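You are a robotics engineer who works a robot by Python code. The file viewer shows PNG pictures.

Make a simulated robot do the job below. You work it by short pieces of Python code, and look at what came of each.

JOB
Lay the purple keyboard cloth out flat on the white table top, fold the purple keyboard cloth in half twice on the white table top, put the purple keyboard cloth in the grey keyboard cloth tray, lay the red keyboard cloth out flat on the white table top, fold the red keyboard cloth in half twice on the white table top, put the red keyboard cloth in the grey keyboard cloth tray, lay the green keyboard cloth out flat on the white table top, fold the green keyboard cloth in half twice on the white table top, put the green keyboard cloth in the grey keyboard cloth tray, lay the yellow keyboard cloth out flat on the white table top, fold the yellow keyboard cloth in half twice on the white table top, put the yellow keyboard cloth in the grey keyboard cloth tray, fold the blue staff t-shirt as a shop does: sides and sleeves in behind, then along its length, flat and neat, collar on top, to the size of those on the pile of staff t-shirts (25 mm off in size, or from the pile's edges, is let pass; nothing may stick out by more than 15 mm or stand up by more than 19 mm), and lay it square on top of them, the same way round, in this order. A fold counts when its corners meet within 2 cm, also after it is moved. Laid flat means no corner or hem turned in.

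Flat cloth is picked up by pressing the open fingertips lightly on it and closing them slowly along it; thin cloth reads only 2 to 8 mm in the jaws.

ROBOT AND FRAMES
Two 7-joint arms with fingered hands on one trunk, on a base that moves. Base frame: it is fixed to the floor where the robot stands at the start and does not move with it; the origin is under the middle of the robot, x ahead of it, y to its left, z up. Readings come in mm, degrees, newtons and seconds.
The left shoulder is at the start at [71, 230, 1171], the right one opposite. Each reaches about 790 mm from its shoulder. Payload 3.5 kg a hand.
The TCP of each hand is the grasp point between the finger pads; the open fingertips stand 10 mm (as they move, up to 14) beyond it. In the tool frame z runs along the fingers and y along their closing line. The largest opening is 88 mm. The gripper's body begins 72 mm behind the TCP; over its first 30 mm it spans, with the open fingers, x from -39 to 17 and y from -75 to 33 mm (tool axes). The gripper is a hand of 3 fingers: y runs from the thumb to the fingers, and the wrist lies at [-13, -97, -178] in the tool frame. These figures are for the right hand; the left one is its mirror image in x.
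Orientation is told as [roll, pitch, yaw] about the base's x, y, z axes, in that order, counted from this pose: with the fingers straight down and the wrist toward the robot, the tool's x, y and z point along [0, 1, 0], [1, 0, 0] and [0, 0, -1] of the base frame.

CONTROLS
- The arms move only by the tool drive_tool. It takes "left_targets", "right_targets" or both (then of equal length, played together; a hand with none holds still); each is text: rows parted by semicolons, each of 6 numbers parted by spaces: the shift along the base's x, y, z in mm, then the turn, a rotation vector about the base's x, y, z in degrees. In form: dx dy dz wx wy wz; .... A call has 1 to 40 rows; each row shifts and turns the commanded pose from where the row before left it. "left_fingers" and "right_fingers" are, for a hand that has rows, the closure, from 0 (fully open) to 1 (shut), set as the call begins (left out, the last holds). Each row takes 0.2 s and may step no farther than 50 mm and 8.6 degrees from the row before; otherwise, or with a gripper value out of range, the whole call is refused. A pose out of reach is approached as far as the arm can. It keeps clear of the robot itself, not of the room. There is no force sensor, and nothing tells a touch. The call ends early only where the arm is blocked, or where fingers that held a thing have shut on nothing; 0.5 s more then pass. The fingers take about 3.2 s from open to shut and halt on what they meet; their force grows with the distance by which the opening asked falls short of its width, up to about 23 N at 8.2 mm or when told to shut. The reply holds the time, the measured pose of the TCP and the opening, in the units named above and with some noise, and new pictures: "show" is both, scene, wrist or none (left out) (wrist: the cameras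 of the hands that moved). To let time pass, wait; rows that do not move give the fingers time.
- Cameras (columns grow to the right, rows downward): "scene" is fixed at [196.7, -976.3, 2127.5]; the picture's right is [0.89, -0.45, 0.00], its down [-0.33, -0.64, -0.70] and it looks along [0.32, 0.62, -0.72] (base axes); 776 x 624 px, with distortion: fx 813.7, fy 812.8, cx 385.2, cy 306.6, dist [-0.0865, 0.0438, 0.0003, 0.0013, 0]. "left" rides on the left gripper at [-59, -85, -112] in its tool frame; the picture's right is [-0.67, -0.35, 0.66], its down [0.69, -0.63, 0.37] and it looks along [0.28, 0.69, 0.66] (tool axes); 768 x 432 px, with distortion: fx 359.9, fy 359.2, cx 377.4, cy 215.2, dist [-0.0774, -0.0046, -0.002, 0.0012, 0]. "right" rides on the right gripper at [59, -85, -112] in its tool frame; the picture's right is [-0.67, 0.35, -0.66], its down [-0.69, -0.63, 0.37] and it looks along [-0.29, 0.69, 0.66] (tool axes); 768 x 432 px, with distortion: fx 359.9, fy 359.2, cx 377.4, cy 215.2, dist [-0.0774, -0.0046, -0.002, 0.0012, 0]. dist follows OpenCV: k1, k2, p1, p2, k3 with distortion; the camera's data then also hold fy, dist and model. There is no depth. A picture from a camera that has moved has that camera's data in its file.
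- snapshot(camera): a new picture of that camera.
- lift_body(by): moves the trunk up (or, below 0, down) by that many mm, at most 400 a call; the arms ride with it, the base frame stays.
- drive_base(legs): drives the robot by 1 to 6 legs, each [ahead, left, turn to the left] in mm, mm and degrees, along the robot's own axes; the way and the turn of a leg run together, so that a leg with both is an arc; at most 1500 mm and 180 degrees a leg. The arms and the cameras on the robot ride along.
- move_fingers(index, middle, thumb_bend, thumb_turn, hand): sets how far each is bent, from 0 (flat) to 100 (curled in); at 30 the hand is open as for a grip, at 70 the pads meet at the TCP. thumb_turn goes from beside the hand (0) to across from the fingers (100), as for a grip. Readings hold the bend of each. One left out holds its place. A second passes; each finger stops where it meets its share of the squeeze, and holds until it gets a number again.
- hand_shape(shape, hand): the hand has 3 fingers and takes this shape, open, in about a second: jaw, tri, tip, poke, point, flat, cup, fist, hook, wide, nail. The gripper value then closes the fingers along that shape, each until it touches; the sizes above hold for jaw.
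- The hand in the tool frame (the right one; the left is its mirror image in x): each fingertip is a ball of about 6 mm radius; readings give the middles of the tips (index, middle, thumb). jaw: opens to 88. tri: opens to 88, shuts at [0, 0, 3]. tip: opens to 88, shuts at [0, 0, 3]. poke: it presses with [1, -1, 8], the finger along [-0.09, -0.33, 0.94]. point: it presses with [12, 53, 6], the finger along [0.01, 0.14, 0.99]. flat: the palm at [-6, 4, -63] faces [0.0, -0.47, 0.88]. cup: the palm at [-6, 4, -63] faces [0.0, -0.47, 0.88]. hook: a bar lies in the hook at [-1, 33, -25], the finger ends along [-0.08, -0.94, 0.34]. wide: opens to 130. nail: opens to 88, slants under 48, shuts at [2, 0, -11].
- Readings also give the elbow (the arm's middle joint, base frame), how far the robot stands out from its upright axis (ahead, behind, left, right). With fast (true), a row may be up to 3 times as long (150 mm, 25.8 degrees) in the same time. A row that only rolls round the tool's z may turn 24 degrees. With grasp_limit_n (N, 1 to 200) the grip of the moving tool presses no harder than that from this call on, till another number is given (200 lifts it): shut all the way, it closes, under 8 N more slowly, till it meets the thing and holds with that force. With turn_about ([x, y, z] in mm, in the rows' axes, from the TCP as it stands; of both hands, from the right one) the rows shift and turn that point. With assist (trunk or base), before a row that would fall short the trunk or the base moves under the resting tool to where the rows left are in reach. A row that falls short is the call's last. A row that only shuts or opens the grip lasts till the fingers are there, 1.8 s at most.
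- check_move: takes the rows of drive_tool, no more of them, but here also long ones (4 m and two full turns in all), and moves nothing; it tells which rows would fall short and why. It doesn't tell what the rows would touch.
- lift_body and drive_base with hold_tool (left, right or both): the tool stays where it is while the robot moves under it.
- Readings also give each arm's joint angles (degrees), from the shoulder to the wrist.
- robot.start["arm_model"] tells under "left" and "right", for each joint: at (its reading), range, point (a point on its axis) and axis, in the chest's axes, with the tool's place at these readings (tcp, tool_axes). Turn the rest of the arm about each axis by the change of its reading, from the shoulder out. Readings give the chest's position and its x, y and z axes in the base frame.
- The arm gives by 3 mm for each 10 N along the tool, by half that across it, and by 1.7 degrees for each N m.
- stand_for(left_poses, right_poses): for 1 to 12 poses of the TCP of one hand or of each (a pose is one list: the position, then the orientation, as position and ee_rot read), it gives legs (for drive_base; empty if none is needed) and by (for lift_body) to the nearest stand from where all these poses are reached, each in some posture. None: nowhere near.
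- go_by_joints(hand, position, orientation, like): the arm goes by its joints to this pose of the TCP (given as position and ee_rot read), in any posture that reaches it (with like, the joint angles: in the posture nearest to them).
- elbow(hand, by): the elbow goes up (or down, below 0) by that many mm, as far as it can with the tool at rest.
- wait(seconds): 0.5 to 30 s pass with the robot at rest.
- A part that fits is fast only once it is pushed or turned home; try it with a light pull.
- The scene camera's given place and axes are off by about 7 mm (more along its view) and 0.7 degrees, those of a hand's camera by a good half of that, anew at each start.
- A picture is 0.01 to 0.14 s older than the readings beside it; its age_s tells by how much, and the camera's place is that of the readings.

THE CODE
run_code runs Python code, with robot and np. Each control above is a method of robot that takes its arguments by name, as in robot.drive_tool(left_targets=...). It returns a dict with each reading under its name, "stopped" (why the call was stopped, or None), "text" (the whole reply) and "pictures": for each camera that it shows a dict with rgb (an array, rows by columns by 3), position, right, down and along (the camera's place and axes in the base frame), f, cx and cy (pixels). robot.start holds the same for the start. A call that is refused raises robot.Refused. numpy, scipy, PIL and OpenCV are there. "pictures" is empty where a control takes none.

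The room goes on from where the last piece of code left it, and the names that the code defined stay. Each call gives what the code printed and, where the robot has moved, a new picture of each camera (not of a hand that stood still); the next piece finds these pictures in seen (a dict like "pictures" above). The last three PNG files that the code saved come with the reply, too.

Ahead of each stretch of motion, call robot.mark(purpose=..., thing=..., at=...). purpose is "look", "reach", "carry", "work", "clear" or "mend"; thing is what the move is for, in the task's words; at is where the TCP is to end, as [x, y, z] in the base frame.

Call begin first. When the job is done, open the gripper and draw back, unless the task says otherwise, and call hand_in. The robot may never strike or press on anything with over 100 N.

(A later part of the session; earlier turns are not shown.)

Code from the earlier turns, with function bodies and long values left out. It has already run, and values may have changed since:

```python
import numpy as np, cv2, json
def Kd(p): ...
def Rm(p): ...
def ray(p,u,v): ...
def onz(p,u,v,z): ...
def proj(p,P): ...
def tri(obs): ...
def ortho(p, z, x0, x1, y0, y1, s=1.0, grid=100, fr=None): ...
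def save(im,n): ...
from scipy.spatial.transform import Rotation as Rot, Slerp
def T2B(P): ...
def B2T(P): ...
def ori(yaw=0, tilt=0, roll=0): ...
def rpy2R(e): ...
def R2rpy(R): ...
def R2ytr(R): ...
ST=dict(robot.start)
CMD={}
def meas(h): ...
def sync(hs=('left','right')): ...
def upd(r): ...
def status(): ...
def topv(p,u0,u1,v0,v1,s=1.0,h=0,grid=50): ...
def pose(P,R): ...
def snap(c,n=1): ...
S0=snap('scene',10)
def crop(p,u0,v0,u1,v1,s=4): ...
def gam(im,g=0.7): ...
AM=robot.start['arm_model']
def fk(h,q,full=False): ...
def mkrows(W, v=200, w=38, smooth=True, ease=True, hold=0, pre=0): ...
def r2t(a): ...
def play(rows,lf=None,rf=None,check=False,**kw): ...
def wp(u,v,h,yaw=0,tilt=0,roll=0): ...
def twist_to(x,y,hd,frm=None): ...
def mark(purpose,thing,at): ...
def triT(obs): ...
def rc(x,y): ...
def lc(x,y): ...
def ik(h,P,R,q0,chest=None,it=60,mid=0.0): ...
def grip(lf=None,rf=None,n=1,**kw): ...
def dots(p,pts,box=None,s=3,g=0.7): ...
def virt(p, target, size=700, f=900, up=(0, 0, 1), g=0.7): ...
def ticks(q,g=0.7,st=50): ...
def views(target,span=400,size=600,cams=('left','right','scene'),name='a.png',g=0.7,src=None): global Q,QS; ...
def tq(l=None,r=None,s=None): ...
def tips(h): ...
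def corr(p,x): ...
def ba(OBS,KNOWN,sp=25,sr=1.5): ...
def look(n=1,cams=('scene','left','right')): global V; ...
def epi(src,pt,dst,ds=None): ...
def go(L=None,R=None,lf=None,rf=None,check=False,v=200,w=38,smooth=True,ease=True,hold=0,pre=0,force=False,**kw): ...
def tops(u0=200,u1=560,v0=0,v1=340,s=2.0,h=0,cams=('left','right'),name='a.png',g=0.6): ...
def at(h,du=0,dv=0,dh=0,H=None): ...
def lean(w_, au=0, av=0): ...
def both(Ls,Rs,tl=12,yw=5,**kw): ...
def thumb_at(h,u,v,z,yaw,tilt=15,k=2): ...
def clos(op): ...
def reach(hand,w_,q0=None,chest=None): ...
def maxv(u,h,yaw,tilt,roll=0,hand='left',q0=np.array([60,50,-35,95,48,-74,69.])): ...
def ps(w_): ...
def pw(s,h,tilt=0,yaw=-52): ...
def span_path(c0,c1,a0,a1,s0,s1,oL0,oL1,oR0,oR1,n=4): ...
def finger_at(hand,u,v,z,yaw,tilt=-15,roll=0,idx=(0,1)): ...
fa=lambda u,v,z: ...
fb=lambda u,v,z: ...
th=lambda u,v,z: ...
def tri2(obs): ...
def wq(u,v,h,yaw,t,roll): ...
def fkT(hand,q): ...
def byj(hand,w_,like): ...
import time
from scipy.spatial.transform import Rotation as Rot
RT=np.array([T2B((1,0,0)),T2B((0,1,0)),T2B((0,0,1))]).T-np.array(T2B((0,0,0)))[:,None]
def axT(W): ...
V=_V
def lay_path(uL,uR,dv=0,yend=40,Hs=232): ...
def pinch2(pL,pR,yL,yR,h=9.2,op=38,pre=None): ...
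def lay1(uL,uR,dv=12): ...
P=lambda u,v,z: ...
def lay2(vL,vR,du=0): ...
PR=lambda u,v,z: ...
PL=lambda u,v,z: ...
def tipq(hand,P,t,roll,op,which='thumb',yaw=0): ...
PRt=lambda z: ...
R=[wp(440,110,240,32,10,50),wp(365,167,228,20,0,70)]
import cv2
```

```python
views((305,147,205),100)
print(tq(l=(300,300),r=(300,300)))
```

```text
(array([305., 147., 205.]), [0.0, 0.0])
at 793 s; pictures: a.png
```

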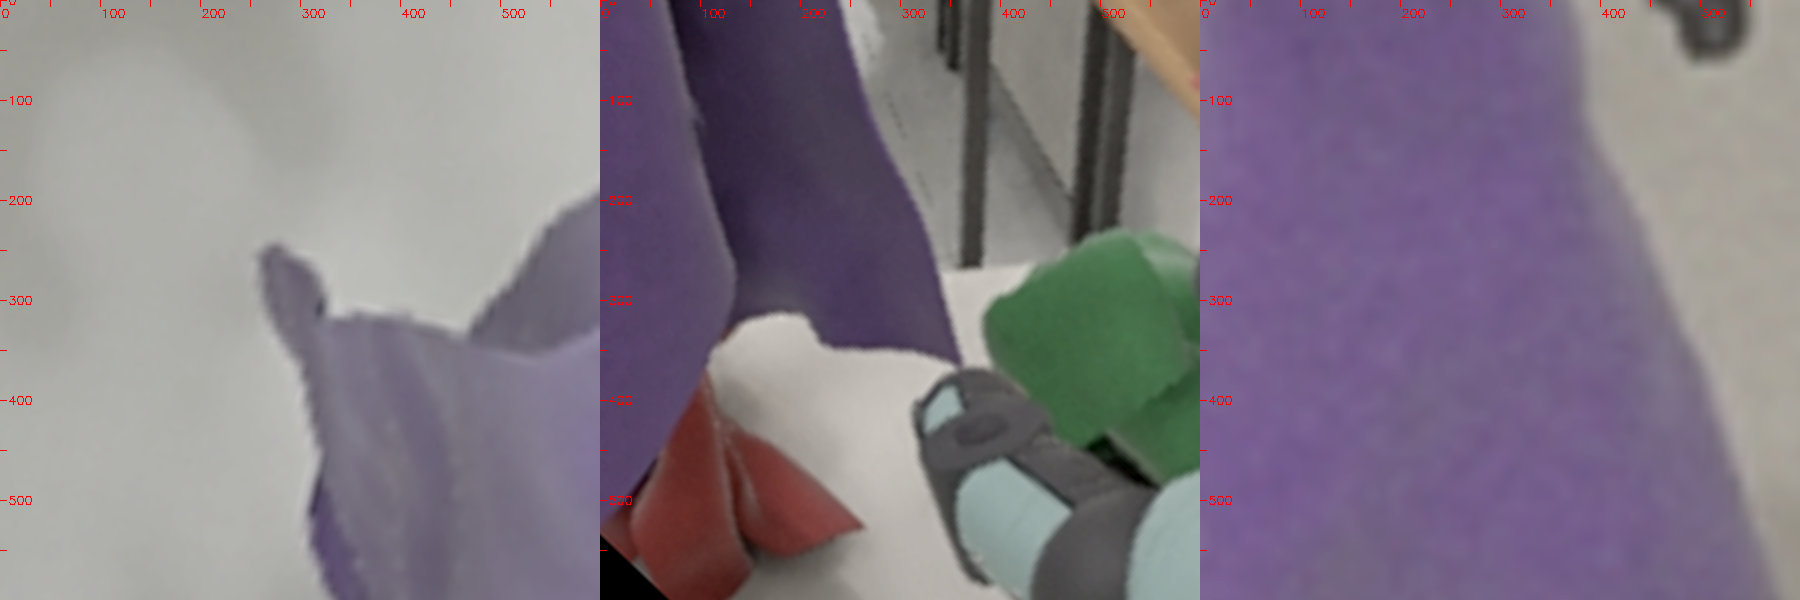

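```python
mark('reach','purple keyboard cloth',(302,149,208))
go(R=[wp(335,161,219,20,0,70),wp(302,149,208,20,0,70)],rf=clos(34),v=90)
look(1); views((305,150,205),110)
```

```text
at 794 s; pictures: scene, right, a.png
```

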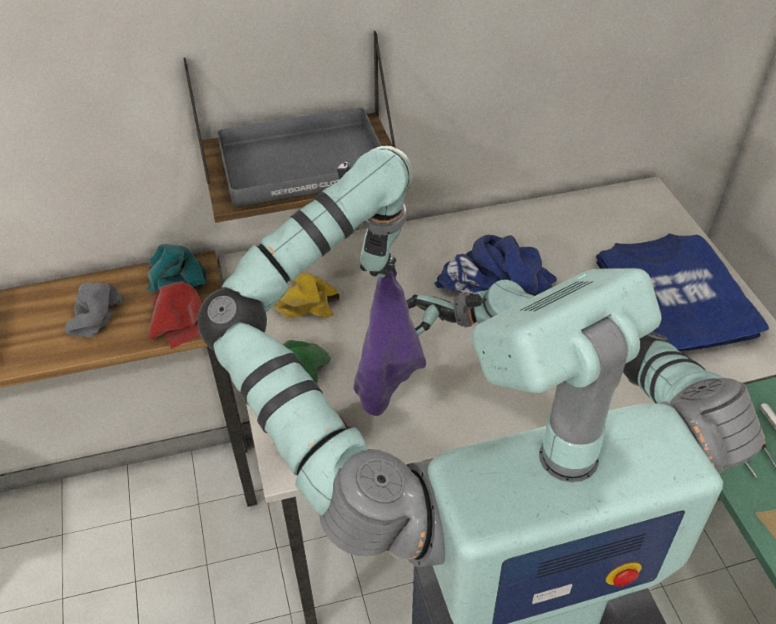

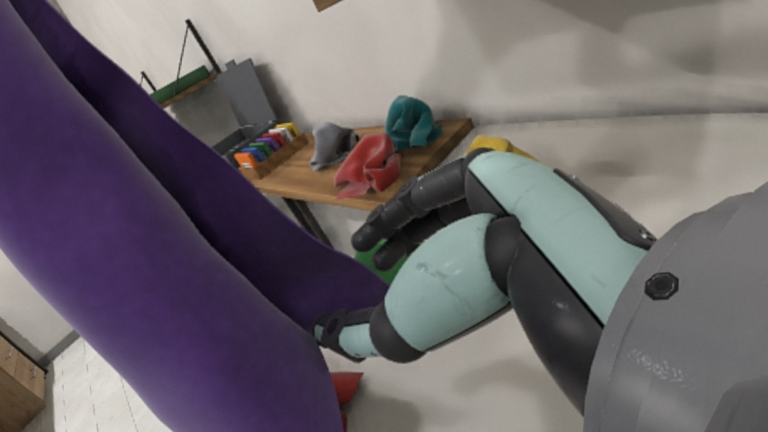

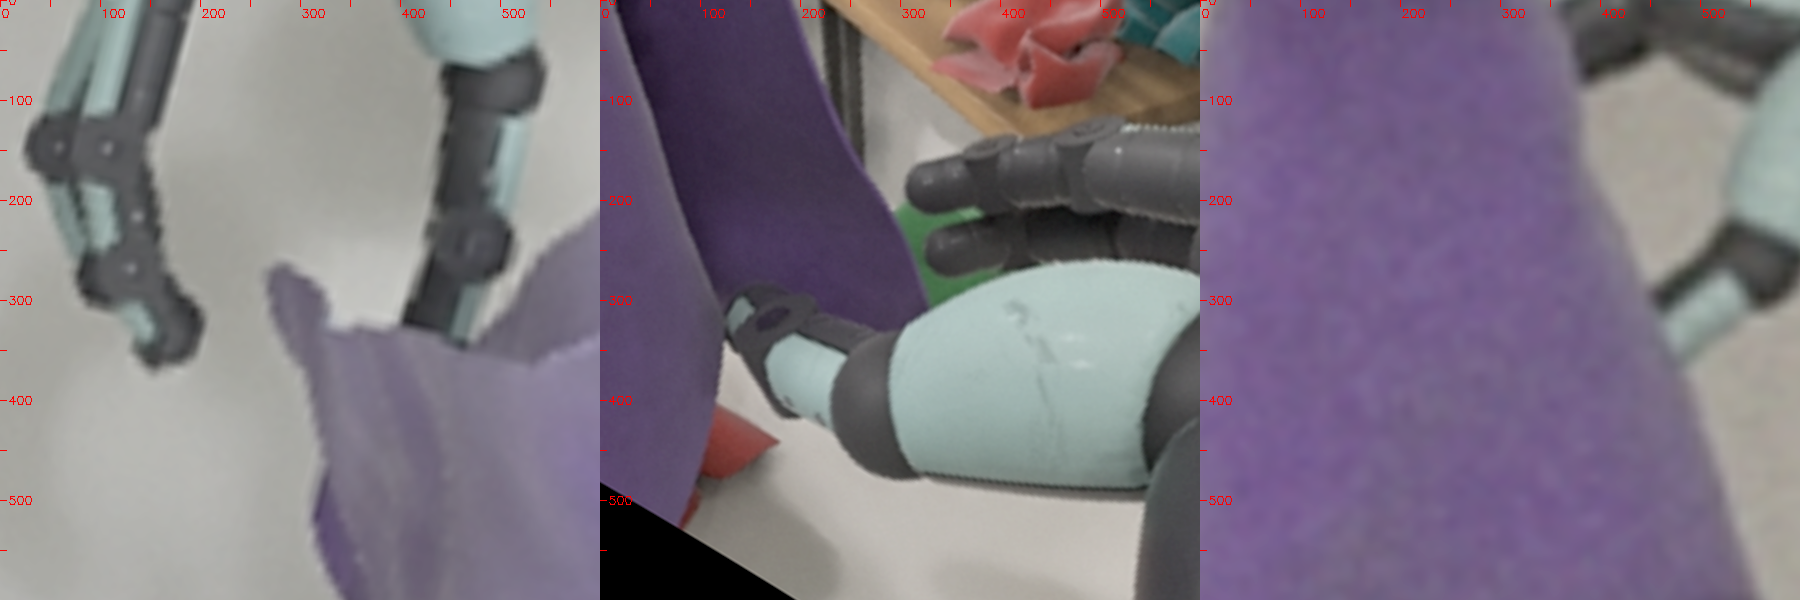

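```python
grip(rf=1.0)
look(2)
im=V['left']['rgb'][130:340,340:560]
a=cv2.resize(gam(im,0.8),None,fx=4,fy=4,interpolation=cv2.INTER_CUBIC)
im=V['scene']['rgb'][230:440,330:470]
b=cv2.resize(gam(im,0.6),None,fx=4,fy=4,interpolation=cv2.INTER_CUBIC)
save(np.hstack([a,b]),'a.png')
save(cv2.resize(gam(V['right']['rgb'][:,:480],0.5),None,fx=2,fy=2,interpolation=cv2.INTER_CUBIC),'b.png')
```

```text
at 797 s; pictures: scene, right, a.png, b.png
```

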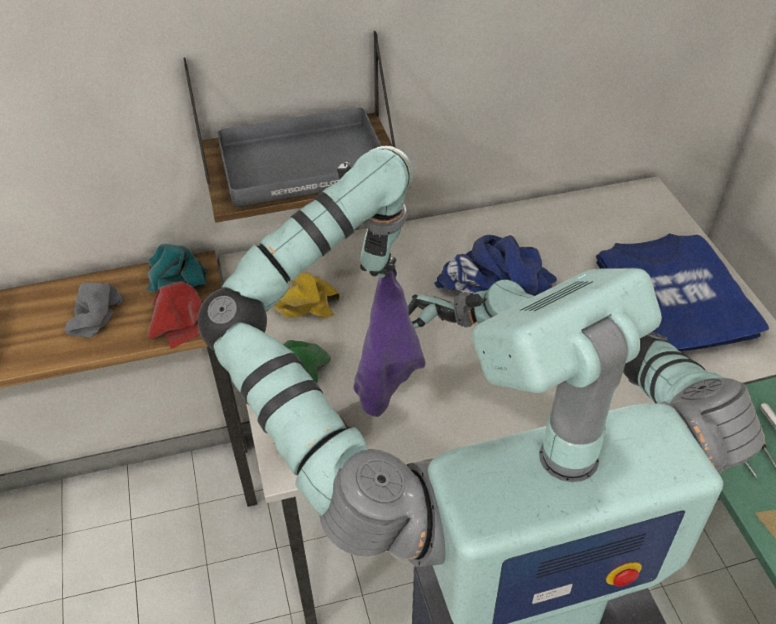

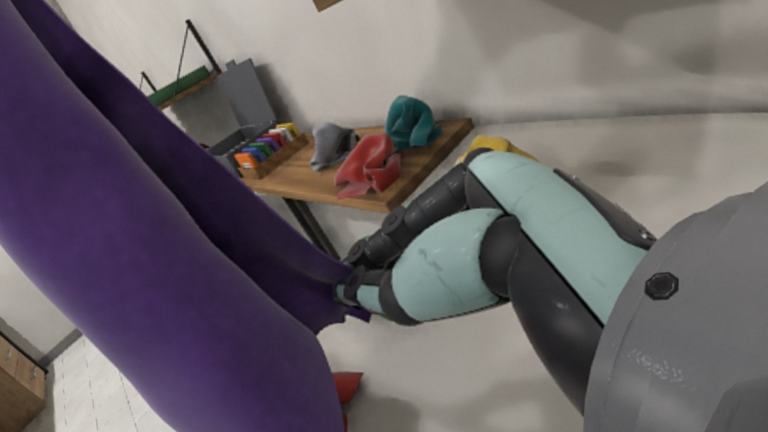

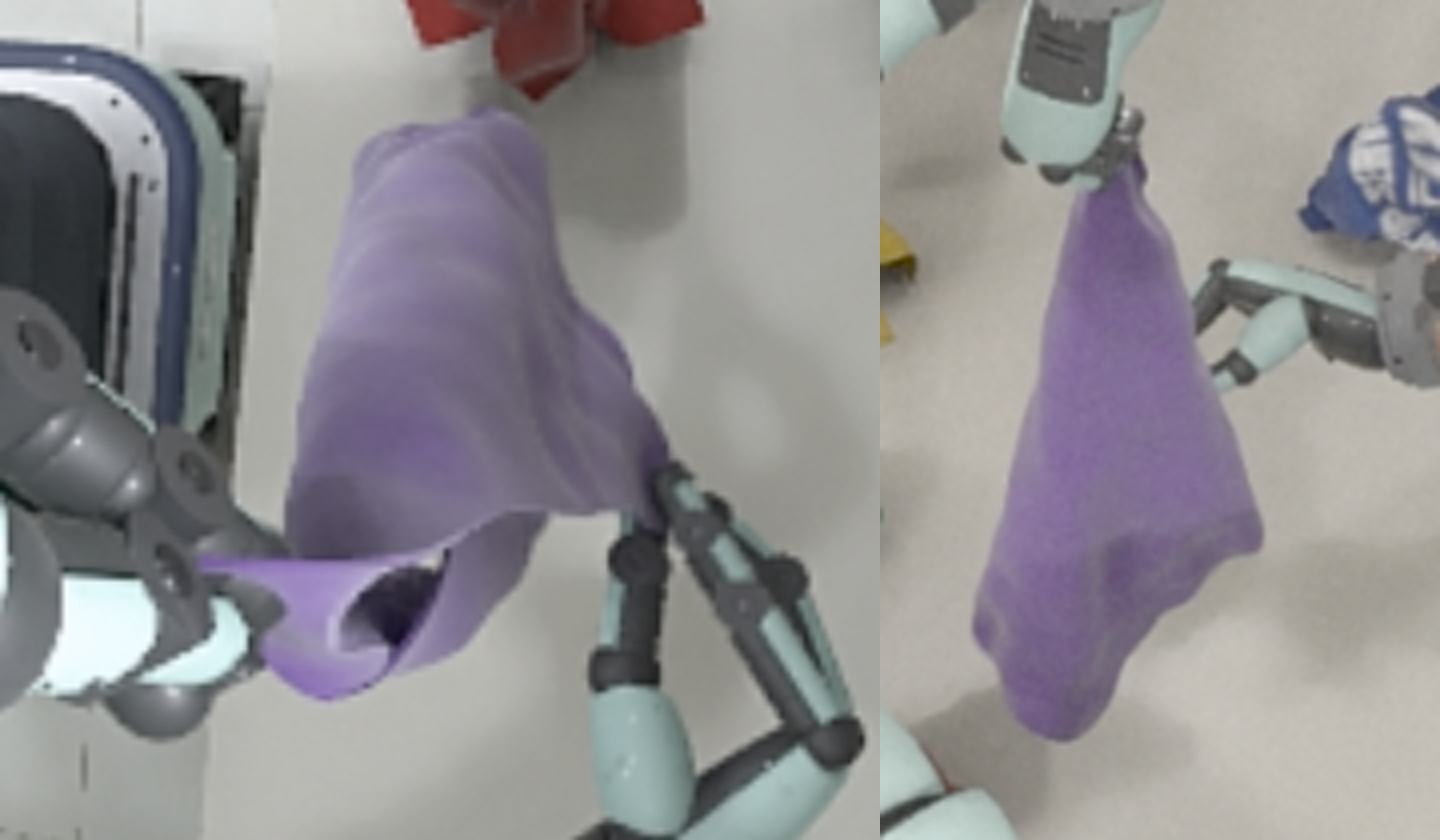

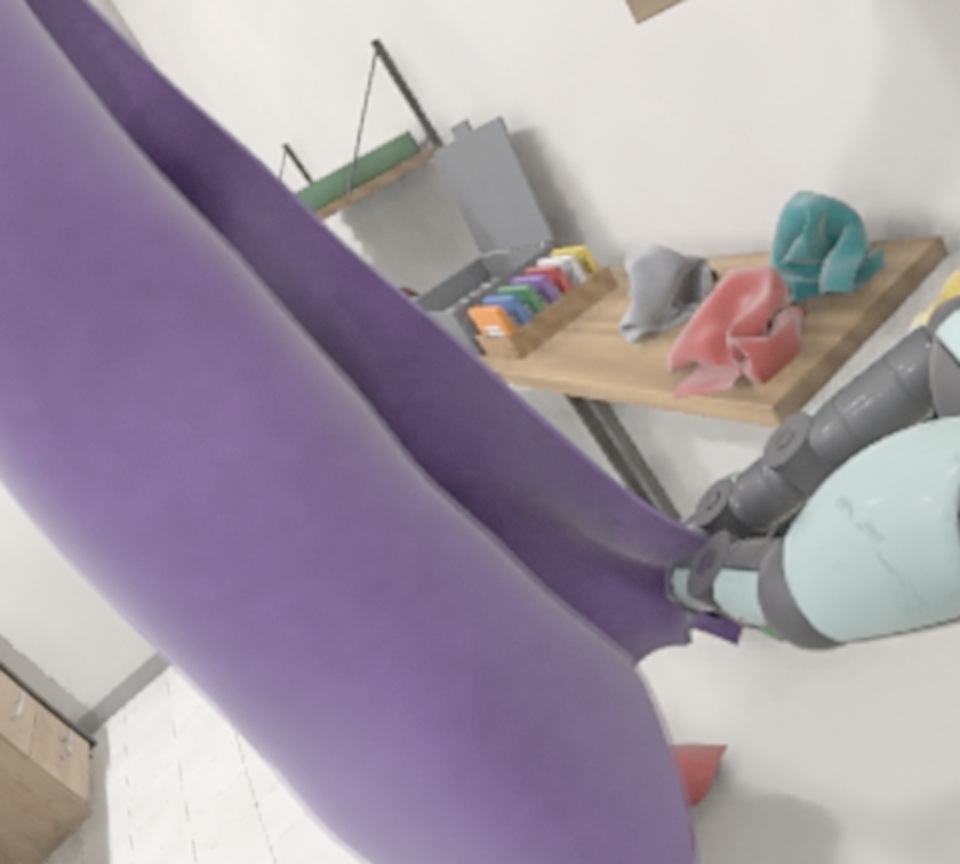

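```python
print(np.array(AM['left']['range']))
print(np.array(AM['left']['axis']).round(2)); print(np.array(AM['left']['point']).round(0)); print(AM['left']['at'])
q0=np.array(ST['left_joint angles'])
def follow(h,ws,q0,n=6,show=True,chest=None):
    q=np.array(q0,float); P0,R0=CMD[h]; worst=0
    for P1,R1 in ws:
        sl=Slerp([0,1],Rot.from_matrix([R0,R1]))
        for t in np.linspace(0,1,n+1)[1:]:
            q,e=ik(h,P0+(P1-P0)*t,sl(t).as_matrix(),q,chest=chest); worst=max(worst,e)
        if show: print(q.round(0),round(e,1))
        P0,R0=P1,R1
    return q,worst
for tl,rl in[(-40,0),(-20,0),(0,0),(-40,-30),(-40,30),(-60,0)]:
    print('tilt',tl,'roll',rl)
    follow('left',[wp(250,100,430,-245,tl,rl/2),wp(240,110,400,-270,tl,rl),wp(230,120,370,-300,tl,rl),wp(230,130,330,-330,tl,rl),wp(230,140,290,-360,tl,rl)],q0)
```

```text
[[ -66.  170.]
 [ -23.  147.]
 [-147.  147.]
 [   2.  144.]
 [-164.  164.]
 [-164.  164.]
 [-172.  172.]]
[[ 0.  -1.  -0.3]
 [-0.7 -0.2  0.7]
 [-0.2 -0.8 -0.5]
 [ 0.9 -0.1 -0.3]
 [-0.2  0.7 -0.7]
 [-0.9  0.2 -0.2]
 [-0.7  0.   0.7]]
[[ 37. 172.   1.]
 [ 52. 230.  33.]
 [ 74. 304.  79.]
 [133. 463. 208.]
 [160. 422. 290.]
 [202. 289. 426.]
 [241. 289. 387.]]
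[133.61, 87.31, -60.74, 99.35, 159.9, -141.78, 101.87]
tilt -40 roll 0
[  87.   45.  -47.   89.  151. -145. -124.] 0.3
[  79.   41.  -39.   85.  150. -156. -147.] 0.3
[  75.   35.  -34.   77.  150. -162. -170.] 34.4
[  78.   26.  -33.   56.  157. -162. -170.] 179.5
[  86.    8.   11.   20.  105. -162. -170.] 364.2
tilt -20 roll 0
[ 113.   41.  -89.   75.  162. -136. -139.] 11.2
[ 103.   43.  -77.   80.  150. -139. -159.] 0.4
[  82.   38.  -50.   85.  142. -162. -170.] 12.2
[  71.   28.  -33.   81.  137. -162. -170.] 147.0
[  74.   17.  -23.   60.  139. -162. -170.] 301.8
tilt 0 roll 0
[ 132.   18. -127.   54.  162. -147. -149.] 173.4
[ 120.   31. -105.   73.  157. -136. -165.] 0.0
[  95.   39.  -71.   90.  134. -156. -170.] 0.4
[  68.   29.  -39.   97.  117. -162. -170.] 128.9
[ 146.   17. -145.  109.    8.   -4. -170.] 195.2
tilt -40 roll -30
[  88.   46.  -51.   98.  140. -142. -112.] 0.4
[  72.   44.  -38.  109.  122. -145. -129.] 0.0
[  56.   31.  -15.  104.  116. -153. -170.] 0.4
[  56.   17.    1.   87.  130. -162. -170.] 130.0
[  79.   12.   20.   29.  124. -162. -170.] 323.6
tilt -40 roll 30
[  89.   45.  -52.   77.  162. -146. -139.] 0.8
[  99.   37.  -73.   52.  162. -160. -170.] 112.4
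[  95.   27.  -65.   39.  162. -162. -170.] 157.4
[  99.   12.  -24.    4.  162. -162. -158.] 373.8
[  79.   15.  -42.   51.  112. -162.   89.] 0.2
tilt -60 roll 0
[  69.   45.  -26.  101.  133. -132. -134.] 0.0
[  66.   40.  -22.   88.  140. -142. -161.] 0.4
[  70.   32.  -22.   67.  159. -162. -170.] 52.6
[  89.   18.  -24.   13.  162. -162. -170.] 252.3
[  89.    7.   20.   11.   64. -152.   74.] 11.8
at 797 s; pictures: none, as the robot has not moved
```

```python
save(gam(topv(V['scene'],0,800,-50,650,1.2,0),0.7),'a.png')
try:
    save(gam(topv(S0 if 'rgb' in S0 else S0['scene'],0,800,-50,650,1.2,20),0.7),'b.png')
except Exception as e: print(e)
def chest_at(u,v,dz=0):
    b=ST['robot x, y, heading']; b0=B2T([b[0],b[1],780])
    return (np.array(ST['chest position'])+RT@np.array([u-b0[0],v-b0[1],dz]),np.array(ST['chest axes']).T)
def follow2(h,ws,q0,chest,n=5):
    q=np.array(q0,float); P0,R0=ws[0]; out=[]
    q,e=ik(h,P0,R0,q,chest=chest,it=200); out.append((q.round(0),round(e,1)))
    for P1,R1 in ws[1:]:
        sl=Slerp([0,1],Rot.from_matrix([R0,R1]))
        for t in np.linspace(0,1,n+1)[1:]:
            q,e=ik(h,P0+(P1-P0)*t,sl(t).as_matrix(),q,chest=chest)
        out.append((q.round(0),round(e,1))); P0,R0=P1,R1
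    return out
def layC(u0,vL,vR,sg=1,yL=30,yR=30,a=90):
    prof=[(0,290,0,18),(0,264,0,18),(15,238,0,18),(49,213,3,17),(127,147,12,14),(207,80,24,9),(255,36,34,4),(272,19,40,0)]
    L=[];R=[]
    for d,h,y,r in prof:
        L.append(wp(u0+sg*d,vL,h,a-360-sg*y*yL/40,10*sg,-r)); R.append(wp(u0+sg*d,vR,h,a+sg*y*yR/40,10*sg,r))
    return L,R
qL=np.array([103,43,-77,80,150,-139,-159.]); qR=np.array(ST['right_joint angles'])
for nm,(L,R),ch in[('C',layC(225,35,297,1),chest_at(400,-230)),('K',layC(490,35,297,-1,25,25),chest_at(352,-220))]:
    print(nm)
    for a_,b_ in zip(follow2('left',L,qL,ch),follow2('right',R,qR,ch)): print(a_,b_)
```

```text
C
(array([ 117.,   31., -106.,  142.,  144., -123.,  -96.]), np.float64(6.4)) (array([ 92.,  -2., -67.,  19., 155., -84., -33.]), np.float64(22.6))
(array([ 113.,   28., -109.,  142.,  140., -122.,  -94.]), np.float64(0.1)) (array([ 91.,  -2., -74.,  19., 159., -81., -37.]), np.float64(25.1))
(array([ 109.,   23., -111.,  137.,  137., -122.,  -92.]), np.float64(0.1)) (array([ 88.,  -1., -75.,  19., 160., -80., -39.]), np.float64(22.6))
(array([ 106.,   16., -110.,  130.,  137., -123.,  -93.]), np.float64(0.1)) (array([ 85.,   1., -74.,  19., 160., -84., -44.]), np.float64(17.1))
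(array([  98.,    1., -110.,  111.,  134., -127., -100.]), np.float64(0.0)) (array([ 77.,   6., -75.,  19., 160., -89., -56.]), np.float64(14.4))
(array([  86.,  -12., -110.,   86.,  128., -133., -115.]), np.float64(0.0)) (array([ 70.,  11., -77.,  19., 160., -92., -73.]), np.float64(21.1))
(array([  73.,  -21., -109.,   65.,  118., -138., -131.]), np.float64(0.9)) (array([ 66.,  14., -79.,  19., 160., -92., -86.]), np.float64(30.2))
(array([  55.,  -21.,  -96.,   55.,  103., -156., -136.]), np.float64(20.2)) (array([ 64.,  15., -80.,  19., 160., -92., -94.]), np.float64(33.0))
K
(array([ 124.,   -6.,  -88.,   90.,  150., -118., -108.]), np.float64(0.2)) (array([  77.,   39.,  -56.,   60.,  146., -113.,   -9.]), np.float64(0.0))
(array([ 120.,   -8.,  -90.,   89.,  146., -117., -108.]), np.float64(0.1)) (array([  74.,   38.,  -56.,   60.,  143., -111.,  -12.]), np.float64(0.0))
(array([ 117.,   -8.,  -92.,   92.,  141., -114., -107.]), np.float64(0.1)) (array([  73.,   35.,  -56.,   58.,  139., -108.,  -14.]), np.float64(0.1))
(array([ 112.,   -5.,  -96.,   99.,  137., -111., -104.]), np.float64(0.2)) (array([  72.,   30.,  -57.,   57.,  133., -102.,  -15.]), np.float64(0.1))
(array([ 101.,    3., -105.,  109.,  124., -103., -101.]), np.float64(0.0)) (array([ 70.,  18., -59.,  49., 119., -87., -17.]), np.float64(0.0))
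(array([  88.,   14., -113.,  114.,  111.,  -96., -103.]), np.float64(0.0)) (array([ 70.,   1., -62.,  29., 107., -69., -23.]), np.float64(0.4))
(array([  79.,   23., -116.,  112.,  103.,  -92., -109.]), np.float64(0.5)) (array([ 71., -10., -70.,  16., 105., -53., -25.]), np.float64(11.7))
(array([  76.,   27., -115.,  110.,  103.,  -89., -116.]), np.float64(0.1)) (array([ 68., -11., -73.,  19.,  94., -47., -17.]), np.float64(20.4))
at 797 s; pictures: a.png, b.png
```

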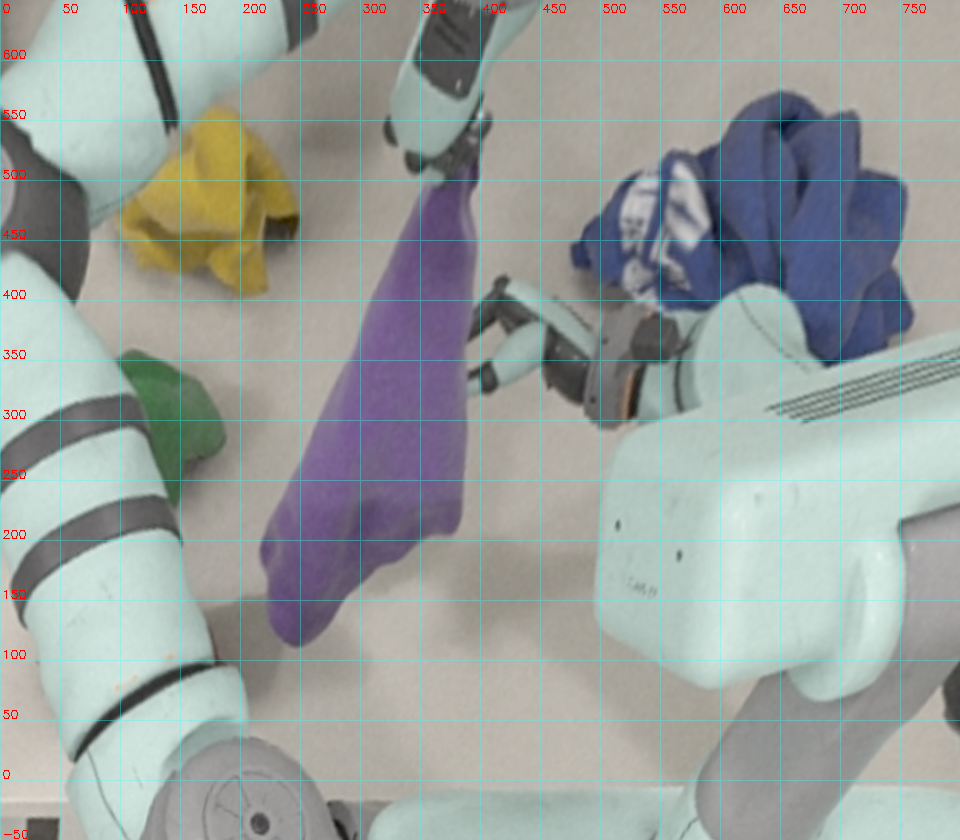

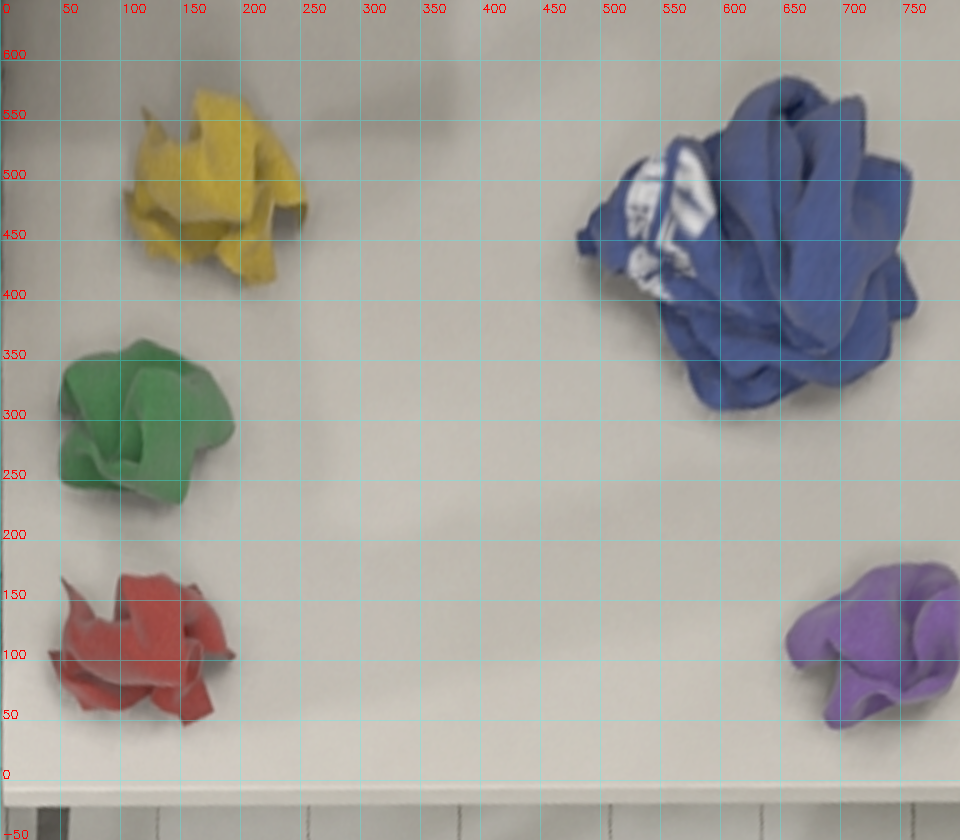

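```python
def spread_path(PL0,PR0,PL1,PR1,oL0,oL1,oR0,oR1,n=5,smin=None):
    PL0,PR0,PL1,PR1=[np.array(x,float) for x in(PL0,PR0,PL1,PR1)]
    c0=(PL0+PR0)/2;c1=(PL1+PR1)/2;d0=PR0-PL0;d1=PR1-PL1
    s0,s1=np.linalg.norm(d0),np.linalg.norm(d1); e0=d0/s0;e1=d1/s1; om=np.arccos(np.clip(e0@e1,-1,1))
    L=[];R=[]
    for k in range(1,n+1):
        t=k/n
        e=(np.sin((1-t)*om)*e0+np.sin(t*om)*e1)/np.sin(om) if om>1e-3 else e0
        s=s0+(s1-s0)*t
        if smin is not None and k<n: s=min(s,smin)
        c=c0+(c1-c0)*t
        L.append(wp(*(c-e*s/2),*(np.array(oL0)*(1-t)+np.array(oL1)*t)))
        R.append(wp(*(c+e*s/2),*(np.array(oR0)*(1-t)+np.array(oR1)*t)))
    return L,R
L,R=spread_path((262,80,460),(302,149,208),(490,-141,305),(490,119,305),(-220,-40,0),(-270,-10,-18),(20,0,70),(90,-10,18),smin=256)
ok=go(L=L,R=R,check=True,v=110,w=30)
if ok:
    mark('work','purple keyboard cloth',(490,119,305))
    go(L=L,R=R,v=110,w=30); status()
```

```text
18 rows: left hand would fall short: row 17 (row 17: the arm would meet the robot's body; short by 10.0 mm and 2.0 degrees; no clear posture reaches the last pose from here; it does with the base -100.0 mm ahead and 0.0 to the left; it does with the tool turned by [-2.0, -14.0, -5.0] degrees about the base axes; with assist the robot looks for a place from which the rows are in reach)
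at 797 s; pictures: scene
```

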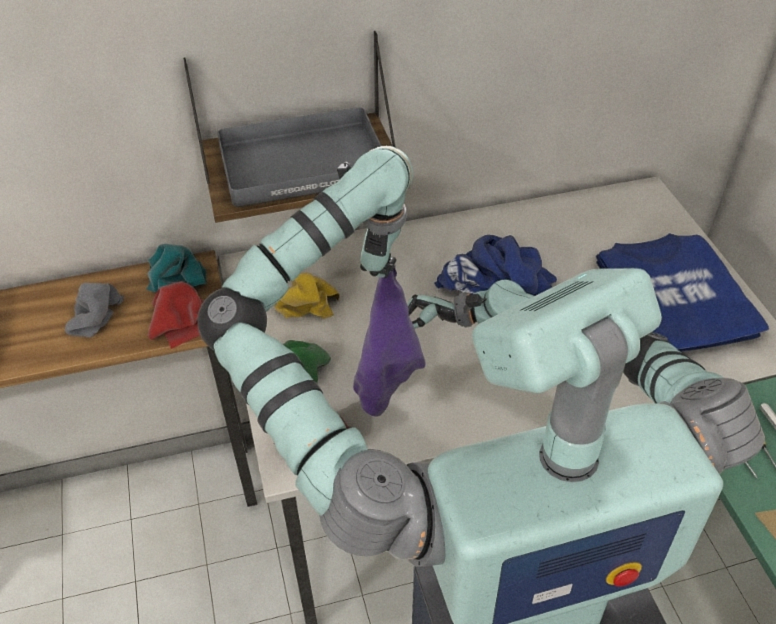

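```python
def layK(u0,vL,vR,rL=8,yL=25,yR=35):
    prof=[(0,264,0,18),(15,238,0,18),(49,213,3,17),(127,147,12,14),(207,80,24,9),(255,36,34,4),(272,19,40,0)]
    L=[];R=[]
    for d,h,y,r in prof:
        L.append(wp(u0-d,vL,h,-270+y*yL/40,-10,-r*rL/18)); R.append(wp(u0-d,vR,h,90-y*yR/40,-10,r))
    return L,R
for dv in(-206,):
  for vL in(70,):
    L,R=spread_path((262,80,460),(302,149,208),(500,vL+dv,305),(500,vL+260+dv,305),(-220,-40,0),(-270,-10,-8),(20,0,70),(90,-10,18),smin=256)
    L2,R2=layK(500,vL+dv,vL+260+dv)
    go(L=L+L2,R=R+R2,check=True,v=200,w=38)
```

```text
24 rows: left hand would fall short: row 13 (row 13: the arm would meet the robot's body; short by 23.0 mm and 4.0 degrees; another posture of the arm reaches the last pose; with assist the robot looks for a place from which the rows are in reach)
right hand would fall short: row 23 (row 23: the arm is stretched; short by 25.0 mm and 4.0 degrees; the last pose is in reach with the trunk moved by -100.0 mm; with assist the robot looks for a place from which the rows are in reach)
at 797 s; pictures: scene
```

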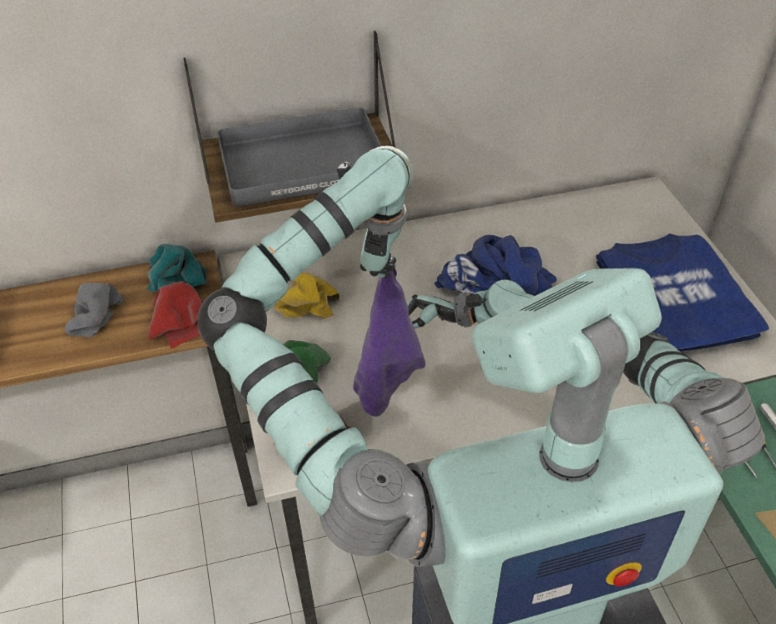

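```python
def sh(W,d): return [(P+RT@np.array(d,float),R_) for P,R_ in W]
def layV(u0,vL,vR,sg,rL=8,yL=25,yR=35,tl=10):
    prof=[(0,264,0,18),(15,238,0,18),(49,213,3,17),(127,147,12,14),(207,80,24,9),(255,36,34,4),(272,19,40,0)]
    L=[];R=[]
    for d,h,y,r in prof:
        L.append(wp(u0+sg*d,vL,h,-270-sg*y*yL/40,tl*sg,-r*rL/18)); R.append(wp(u0+sg*d,vR,h,90+sg*y*yR/40,tl*sg,r))
    return L,R
for nm,u0,sg,bu,dz,vL,yL,yR in[('C',225,1,432,0,60,20,10),('C',225,1,432,80,60,20,20),('K',490,-1,432,80,60,25,40),('K',490,-1,400,100,60,25,40),('K',490,-1,400,100,80,25,40)]:
    d=np.array([352-bu,-206,dz])
    L,R=spread_path((262,80,460),(302,149,208),d+(u0,vL,290),d+(u0,vL+260,290),(-220,-40,0),(-270,10*sg,-8),(20,0,70),(90,10*sg,18),smin=256)
    L2,R2=layV(u0,vL,vL+260,sg,8,yL,yR)
    print(nm,bu,dz,vL); go(L=L+sh(L2,d),R=R+sh(R2,d),check=True,v=200,w=38)
```

```text
C 432 0 60
22 rows: left hand would fall short: row 21, 22 (row 21: the arm would meet the robot's body; short by 9.0 mm and 1.0 degrees; no clear posture reaches the last pose from here; it does with the base -71.0 mm ahead and -71.0 to the left; it does with the tool turned by [-8.0, -13.0, 0.0] degrees about the base axes; with assist the robot looks for a place from which the rows are in reach)
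right hand would fall short: row 6, 7, 8, 9, 11, 12, 18, 19, 20, 21 (row 6: the arm is stretched; short by 13.0 mm and 6.0 degrees; another posture of the arm reaches the last pose; with assist the robot looks for a place from which the rows are in reach)
C 432 80 60
22 rows: left hand would fall short: row 5, 21 (row 5: joint 5 at its end (1 is at the shoulder); short by 10.0 mm and 2.0 degrees; another posture of the arm reaches the last pose; with assist the robot looks for a place from which the rows are in reach)
right hand would fall short: row 7, 8, 9, 10, 12, 20, 21 (row 7: the arm is stretched; short by 21.0 mm and 8.0 degrees; another posture of the arm reaches the last pose; with assist the robot looks for a place from which the rows are in reach)
K 432 80 60
24 rows: right hand would fall short: row 22, 23, 24 (row 22: the arm would meet the robot's body; short by 23.0 mm and 3.0 degrees; no clear posture reaches the last pose from here; it does with the base 71.0 mm ahead and 71.0 to the left; with assist the robot looks for a place from which the rows are in reach)
K 400 100 60
24 rows: left hand would fall short: row 8, 10, 12 (row 8: joint 5 at its end (1 is at the shoulder); short by 9.0 mm and 2.0 degrees; another posture of the arm reaches the last pose; with assist the robot looks for a place from which the rows are in reach)
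right hand would fall short: row 24 (row 24: the arm would meet the robot's body; short by 5.0 mm and 1.0 degrees; the last pose is in reach with the trunk moved by -50.0 mm; with assist the robot looks for a place from which the rows are in reach)
K 400 100 80
24 rows: left hand would fall short: row 9, 11 (row 9: joint 5 at its end (1 is at the shoulder); short by 24.0 mm and 5.0 degrees; another posture of the arm reaches the last pose; with assist the robot looks for a place from which the rows are in reach)
right hand would fall short: row 23, 24 (row 23: the arm is stretched; short by 31.0 mm and 6.0 degrees; the last pose is in reach with the trunk moved by -50.0 mm; with assist the robot looks for a place from which the rows are in reach)
at 797 s; pictures: scene
```

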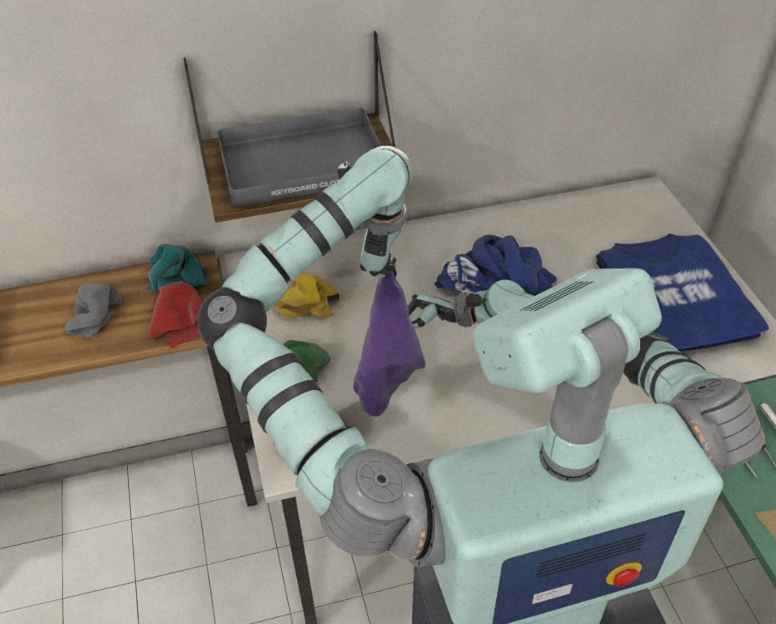

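```python
u0,vL=500,62
L2,R2=layV(u0,vL,vL+260,-1,8,25,42)
for bu,dz,k in[(440,0,4),(440,0,5),(420,0,4)]:
    d=np.array([352-bu,-206,dz])
    L,R=spread_path((262,80,460),(302,149,208),d+(u0,vL,290),d+(u0,vL+260,290),(-220,-40,0),(-270,-10,-8),(20,0,70),(90,-10,18),smin=256)
    print(bu,dz,k,go(L=L+sh(L2[:k],d),R=R+sh(R2[:k],d),check=True,v=200,w=38))
for dz in(0,50):
    d2=np.array([352-340,-206,dz]); d=np.array([352-440,-206,0])
    L,R=spread_path((262,80,460),(302,149,208),d+(u0,vL,290),d+(u0,vL+260,290),(-220,-40,0),(-270,-10,-8),(20,0,70),(90,-10,18),smin=256)
    print('2nd',dz,go(L=L+sh(L2[:4],d)+sh(L2[3:],d2),R=R+sh(R2[:4],d)+sh(R2[3:],d2),check=True,v=200,w=38))
```

```text
19 rows: every row is in reach
440 0 4 True
21 rows: right hand would fall short: row 20, 21 (row 20: the arm is stretched; short by 25.0 mm and 3.0 degrees; the last pose is in reach with the trunk moved by -50.0 mm; with assist the robot looks for a place from which the rows are in reach)
440 0 5 False
19 rows: every row is in reach
420 0 4 True
26 rows: every row is in reach
2nd 0 True
29 rows: every row is in reach
2nd 50 True
at 797 s; pictures: scene
```

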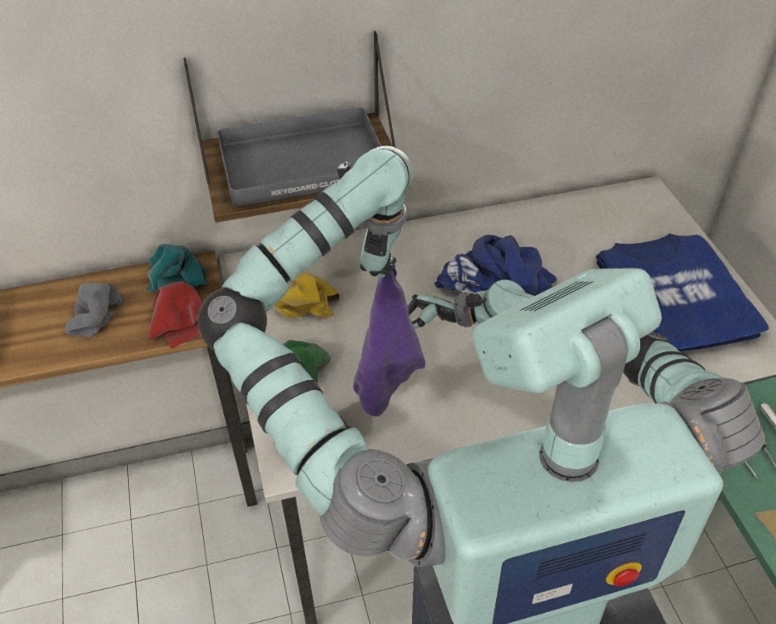

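```python
d=np.array([352-425,-206,0])
L,R=spread_path((262,80,460),(302,149,208),d+(u0,vL,290),d+(u0,vL+260,290),(-220,-40,0),(-270,-10,-8),(20,0,70),(90,-10,18),smin=256)
mark('work','purple keyboard cloth',d+(u0,vL+260,290))
go(L=L,R=R,v=120,w=30); status()
```

```text
left T [ 426.8 -143.5  290.1] ytr [ 90.  -10.3  -8.1] open 0.0 err [-0.2  0.5  0.1] elbow [230.5 -76.5 540. ] q [ 107.    6.  -81.  104.  152. -131. -100.]
right T [426.2 116.7 290.9] ytr [89.9 -9.8 18.1] open 0.0 err [-0.8  0.7  0.9] elbow [644.2 -61.6 434. ] q [  77.   30.  -50.   57.  139. -114.   -3.]
t 800.8 base [ 351.8 -401.1] -0.3 chest [ 353.  -410.6  468.7] bow 2.9 [-323.0, 132.0] stopped None
at 801 s; pictures: scene, right, left
```

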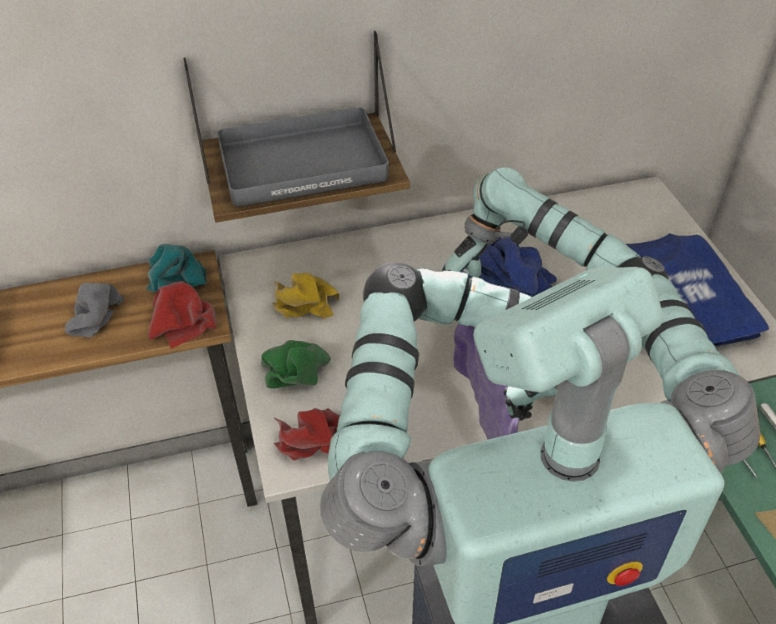

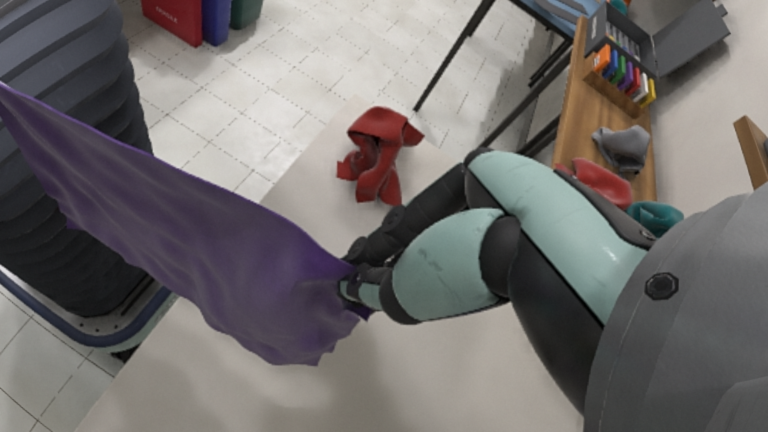

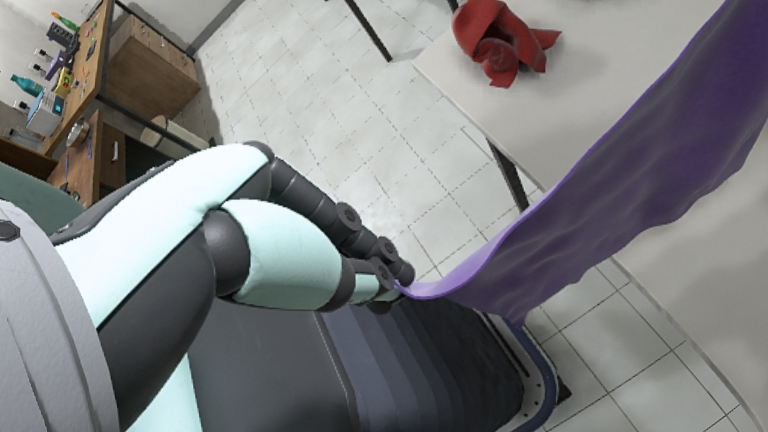

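```python
mark('carry','purple keyboard cloth',(u0,vL+260,290))
r=robot.drive_base(legs=[[206,-73,0]]); upd(r); sync(); status()
L2,R2=layV(u0,vL-4,vL+264,-1,8,25,42)
mark('work','purple keyboard cloth',B2T(R2[3][0]))
go(L=L2[:4],R=R2[:4],v=130)
```

```text
left T [498.2  63.1 289.3] ytr [ 90.4 -10.3  -8. ] open 0.0 err [0. 0. 0.] elbow [301.3 127.3 540. ] q [ 107.    6.  -81.  104.  152. -131. -100.]
right T [496.1 323.4 289.8] ytr [90.2 -9.7 18.2] open 0.0 err [0. 0. 0.] elbow [715.4 145.4 433. ] q [  77.   30.  -50.   58.  139. -114.   -3.]
t 803.4 base [ 422.9 -193.7] 0.3 chest [ 425.7 -203.3  468.7] bow 3.0 [-324.0, 131.0] stopped None
at 806 s; pictures: scene, right, left
```

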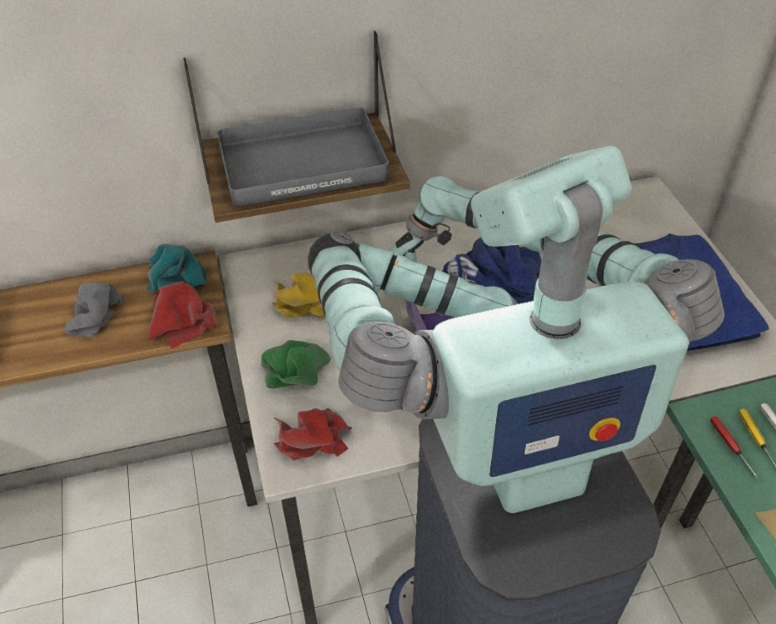

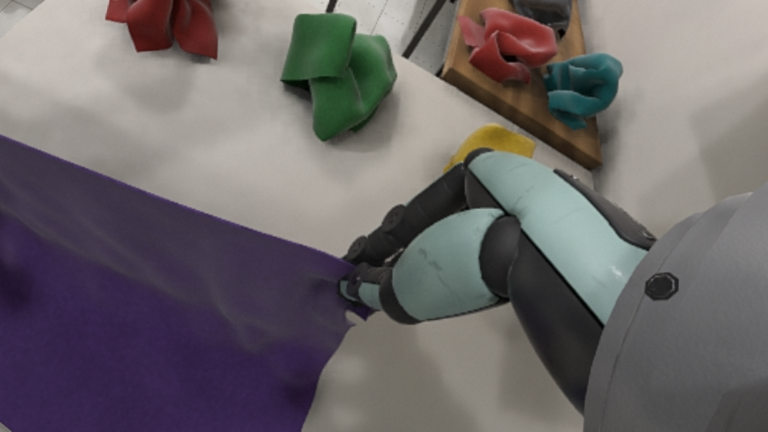

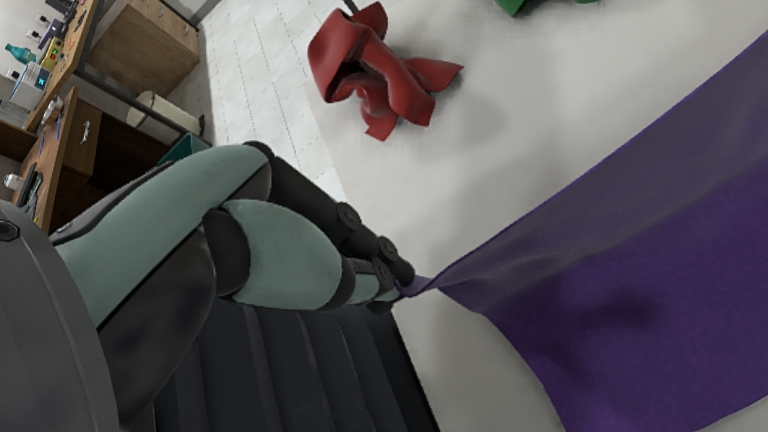

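```python
r=robot.drive_base(legs=[[0,78,0]],hold_tool='both'); upd(r); sync(); status()
L2,R2=layV(u0+8,vL-2,vL+263,-1,8,25,42)
mark('work','purple keyboard cloth',B2T(R2[-1][0]))
go(L=L2[4:],R=R2[4:],v=110); status()
look(1); tops(150,560,0,400,1.8)
```

```text
left T [372.8  56.6 147.2] ytr [ 97.4 -10.   -6.2] open 0.0 err [0. 0. 0.] elbow [184.2 135.5 415. ] q [  84.    6.  -93.  105.  130. -126.  -97.]
right T [372.8 324.7 147.7] ytr [ 77.5 -10.1  13.8] open 0.0 err [0. 0. 0.] elbow [610.2 125.4 357. ] q [ 65.  21. -52.  55. 112. -89. -10.]
t 808.5 base [ 347.4 -195.6] 0.2 chest [ 347.  -205.7  468.9] bow 2.8 [-324.0, 130.0] stopped None
left T [233.6  59.6  19.7] ytr [115.  -10.1  -0.4] open 0.0 err [-2.4 -0.4  0.7] elbow [ 31.6  93.4 317. ] q [  58.   28.  -95.  107.  105. -117. -108.]
right T [234.1 323.8  17.8] ytr [ 48.  -10.3   0.1] open 0.0 err [-1.9 -1.2 -1.2] elbow [428.1  73.1 344. ] q [ 70. -15. -68.   9.  86. -45.  -2.]
t 811.0 base [ 347.4 -195.6] 0.2 chest [ 343.8 -206.7  468.4] bow 2.8 [-324.0, 130.0] stopped None
at 811 s; pictures: scene, right, left, a.png
```

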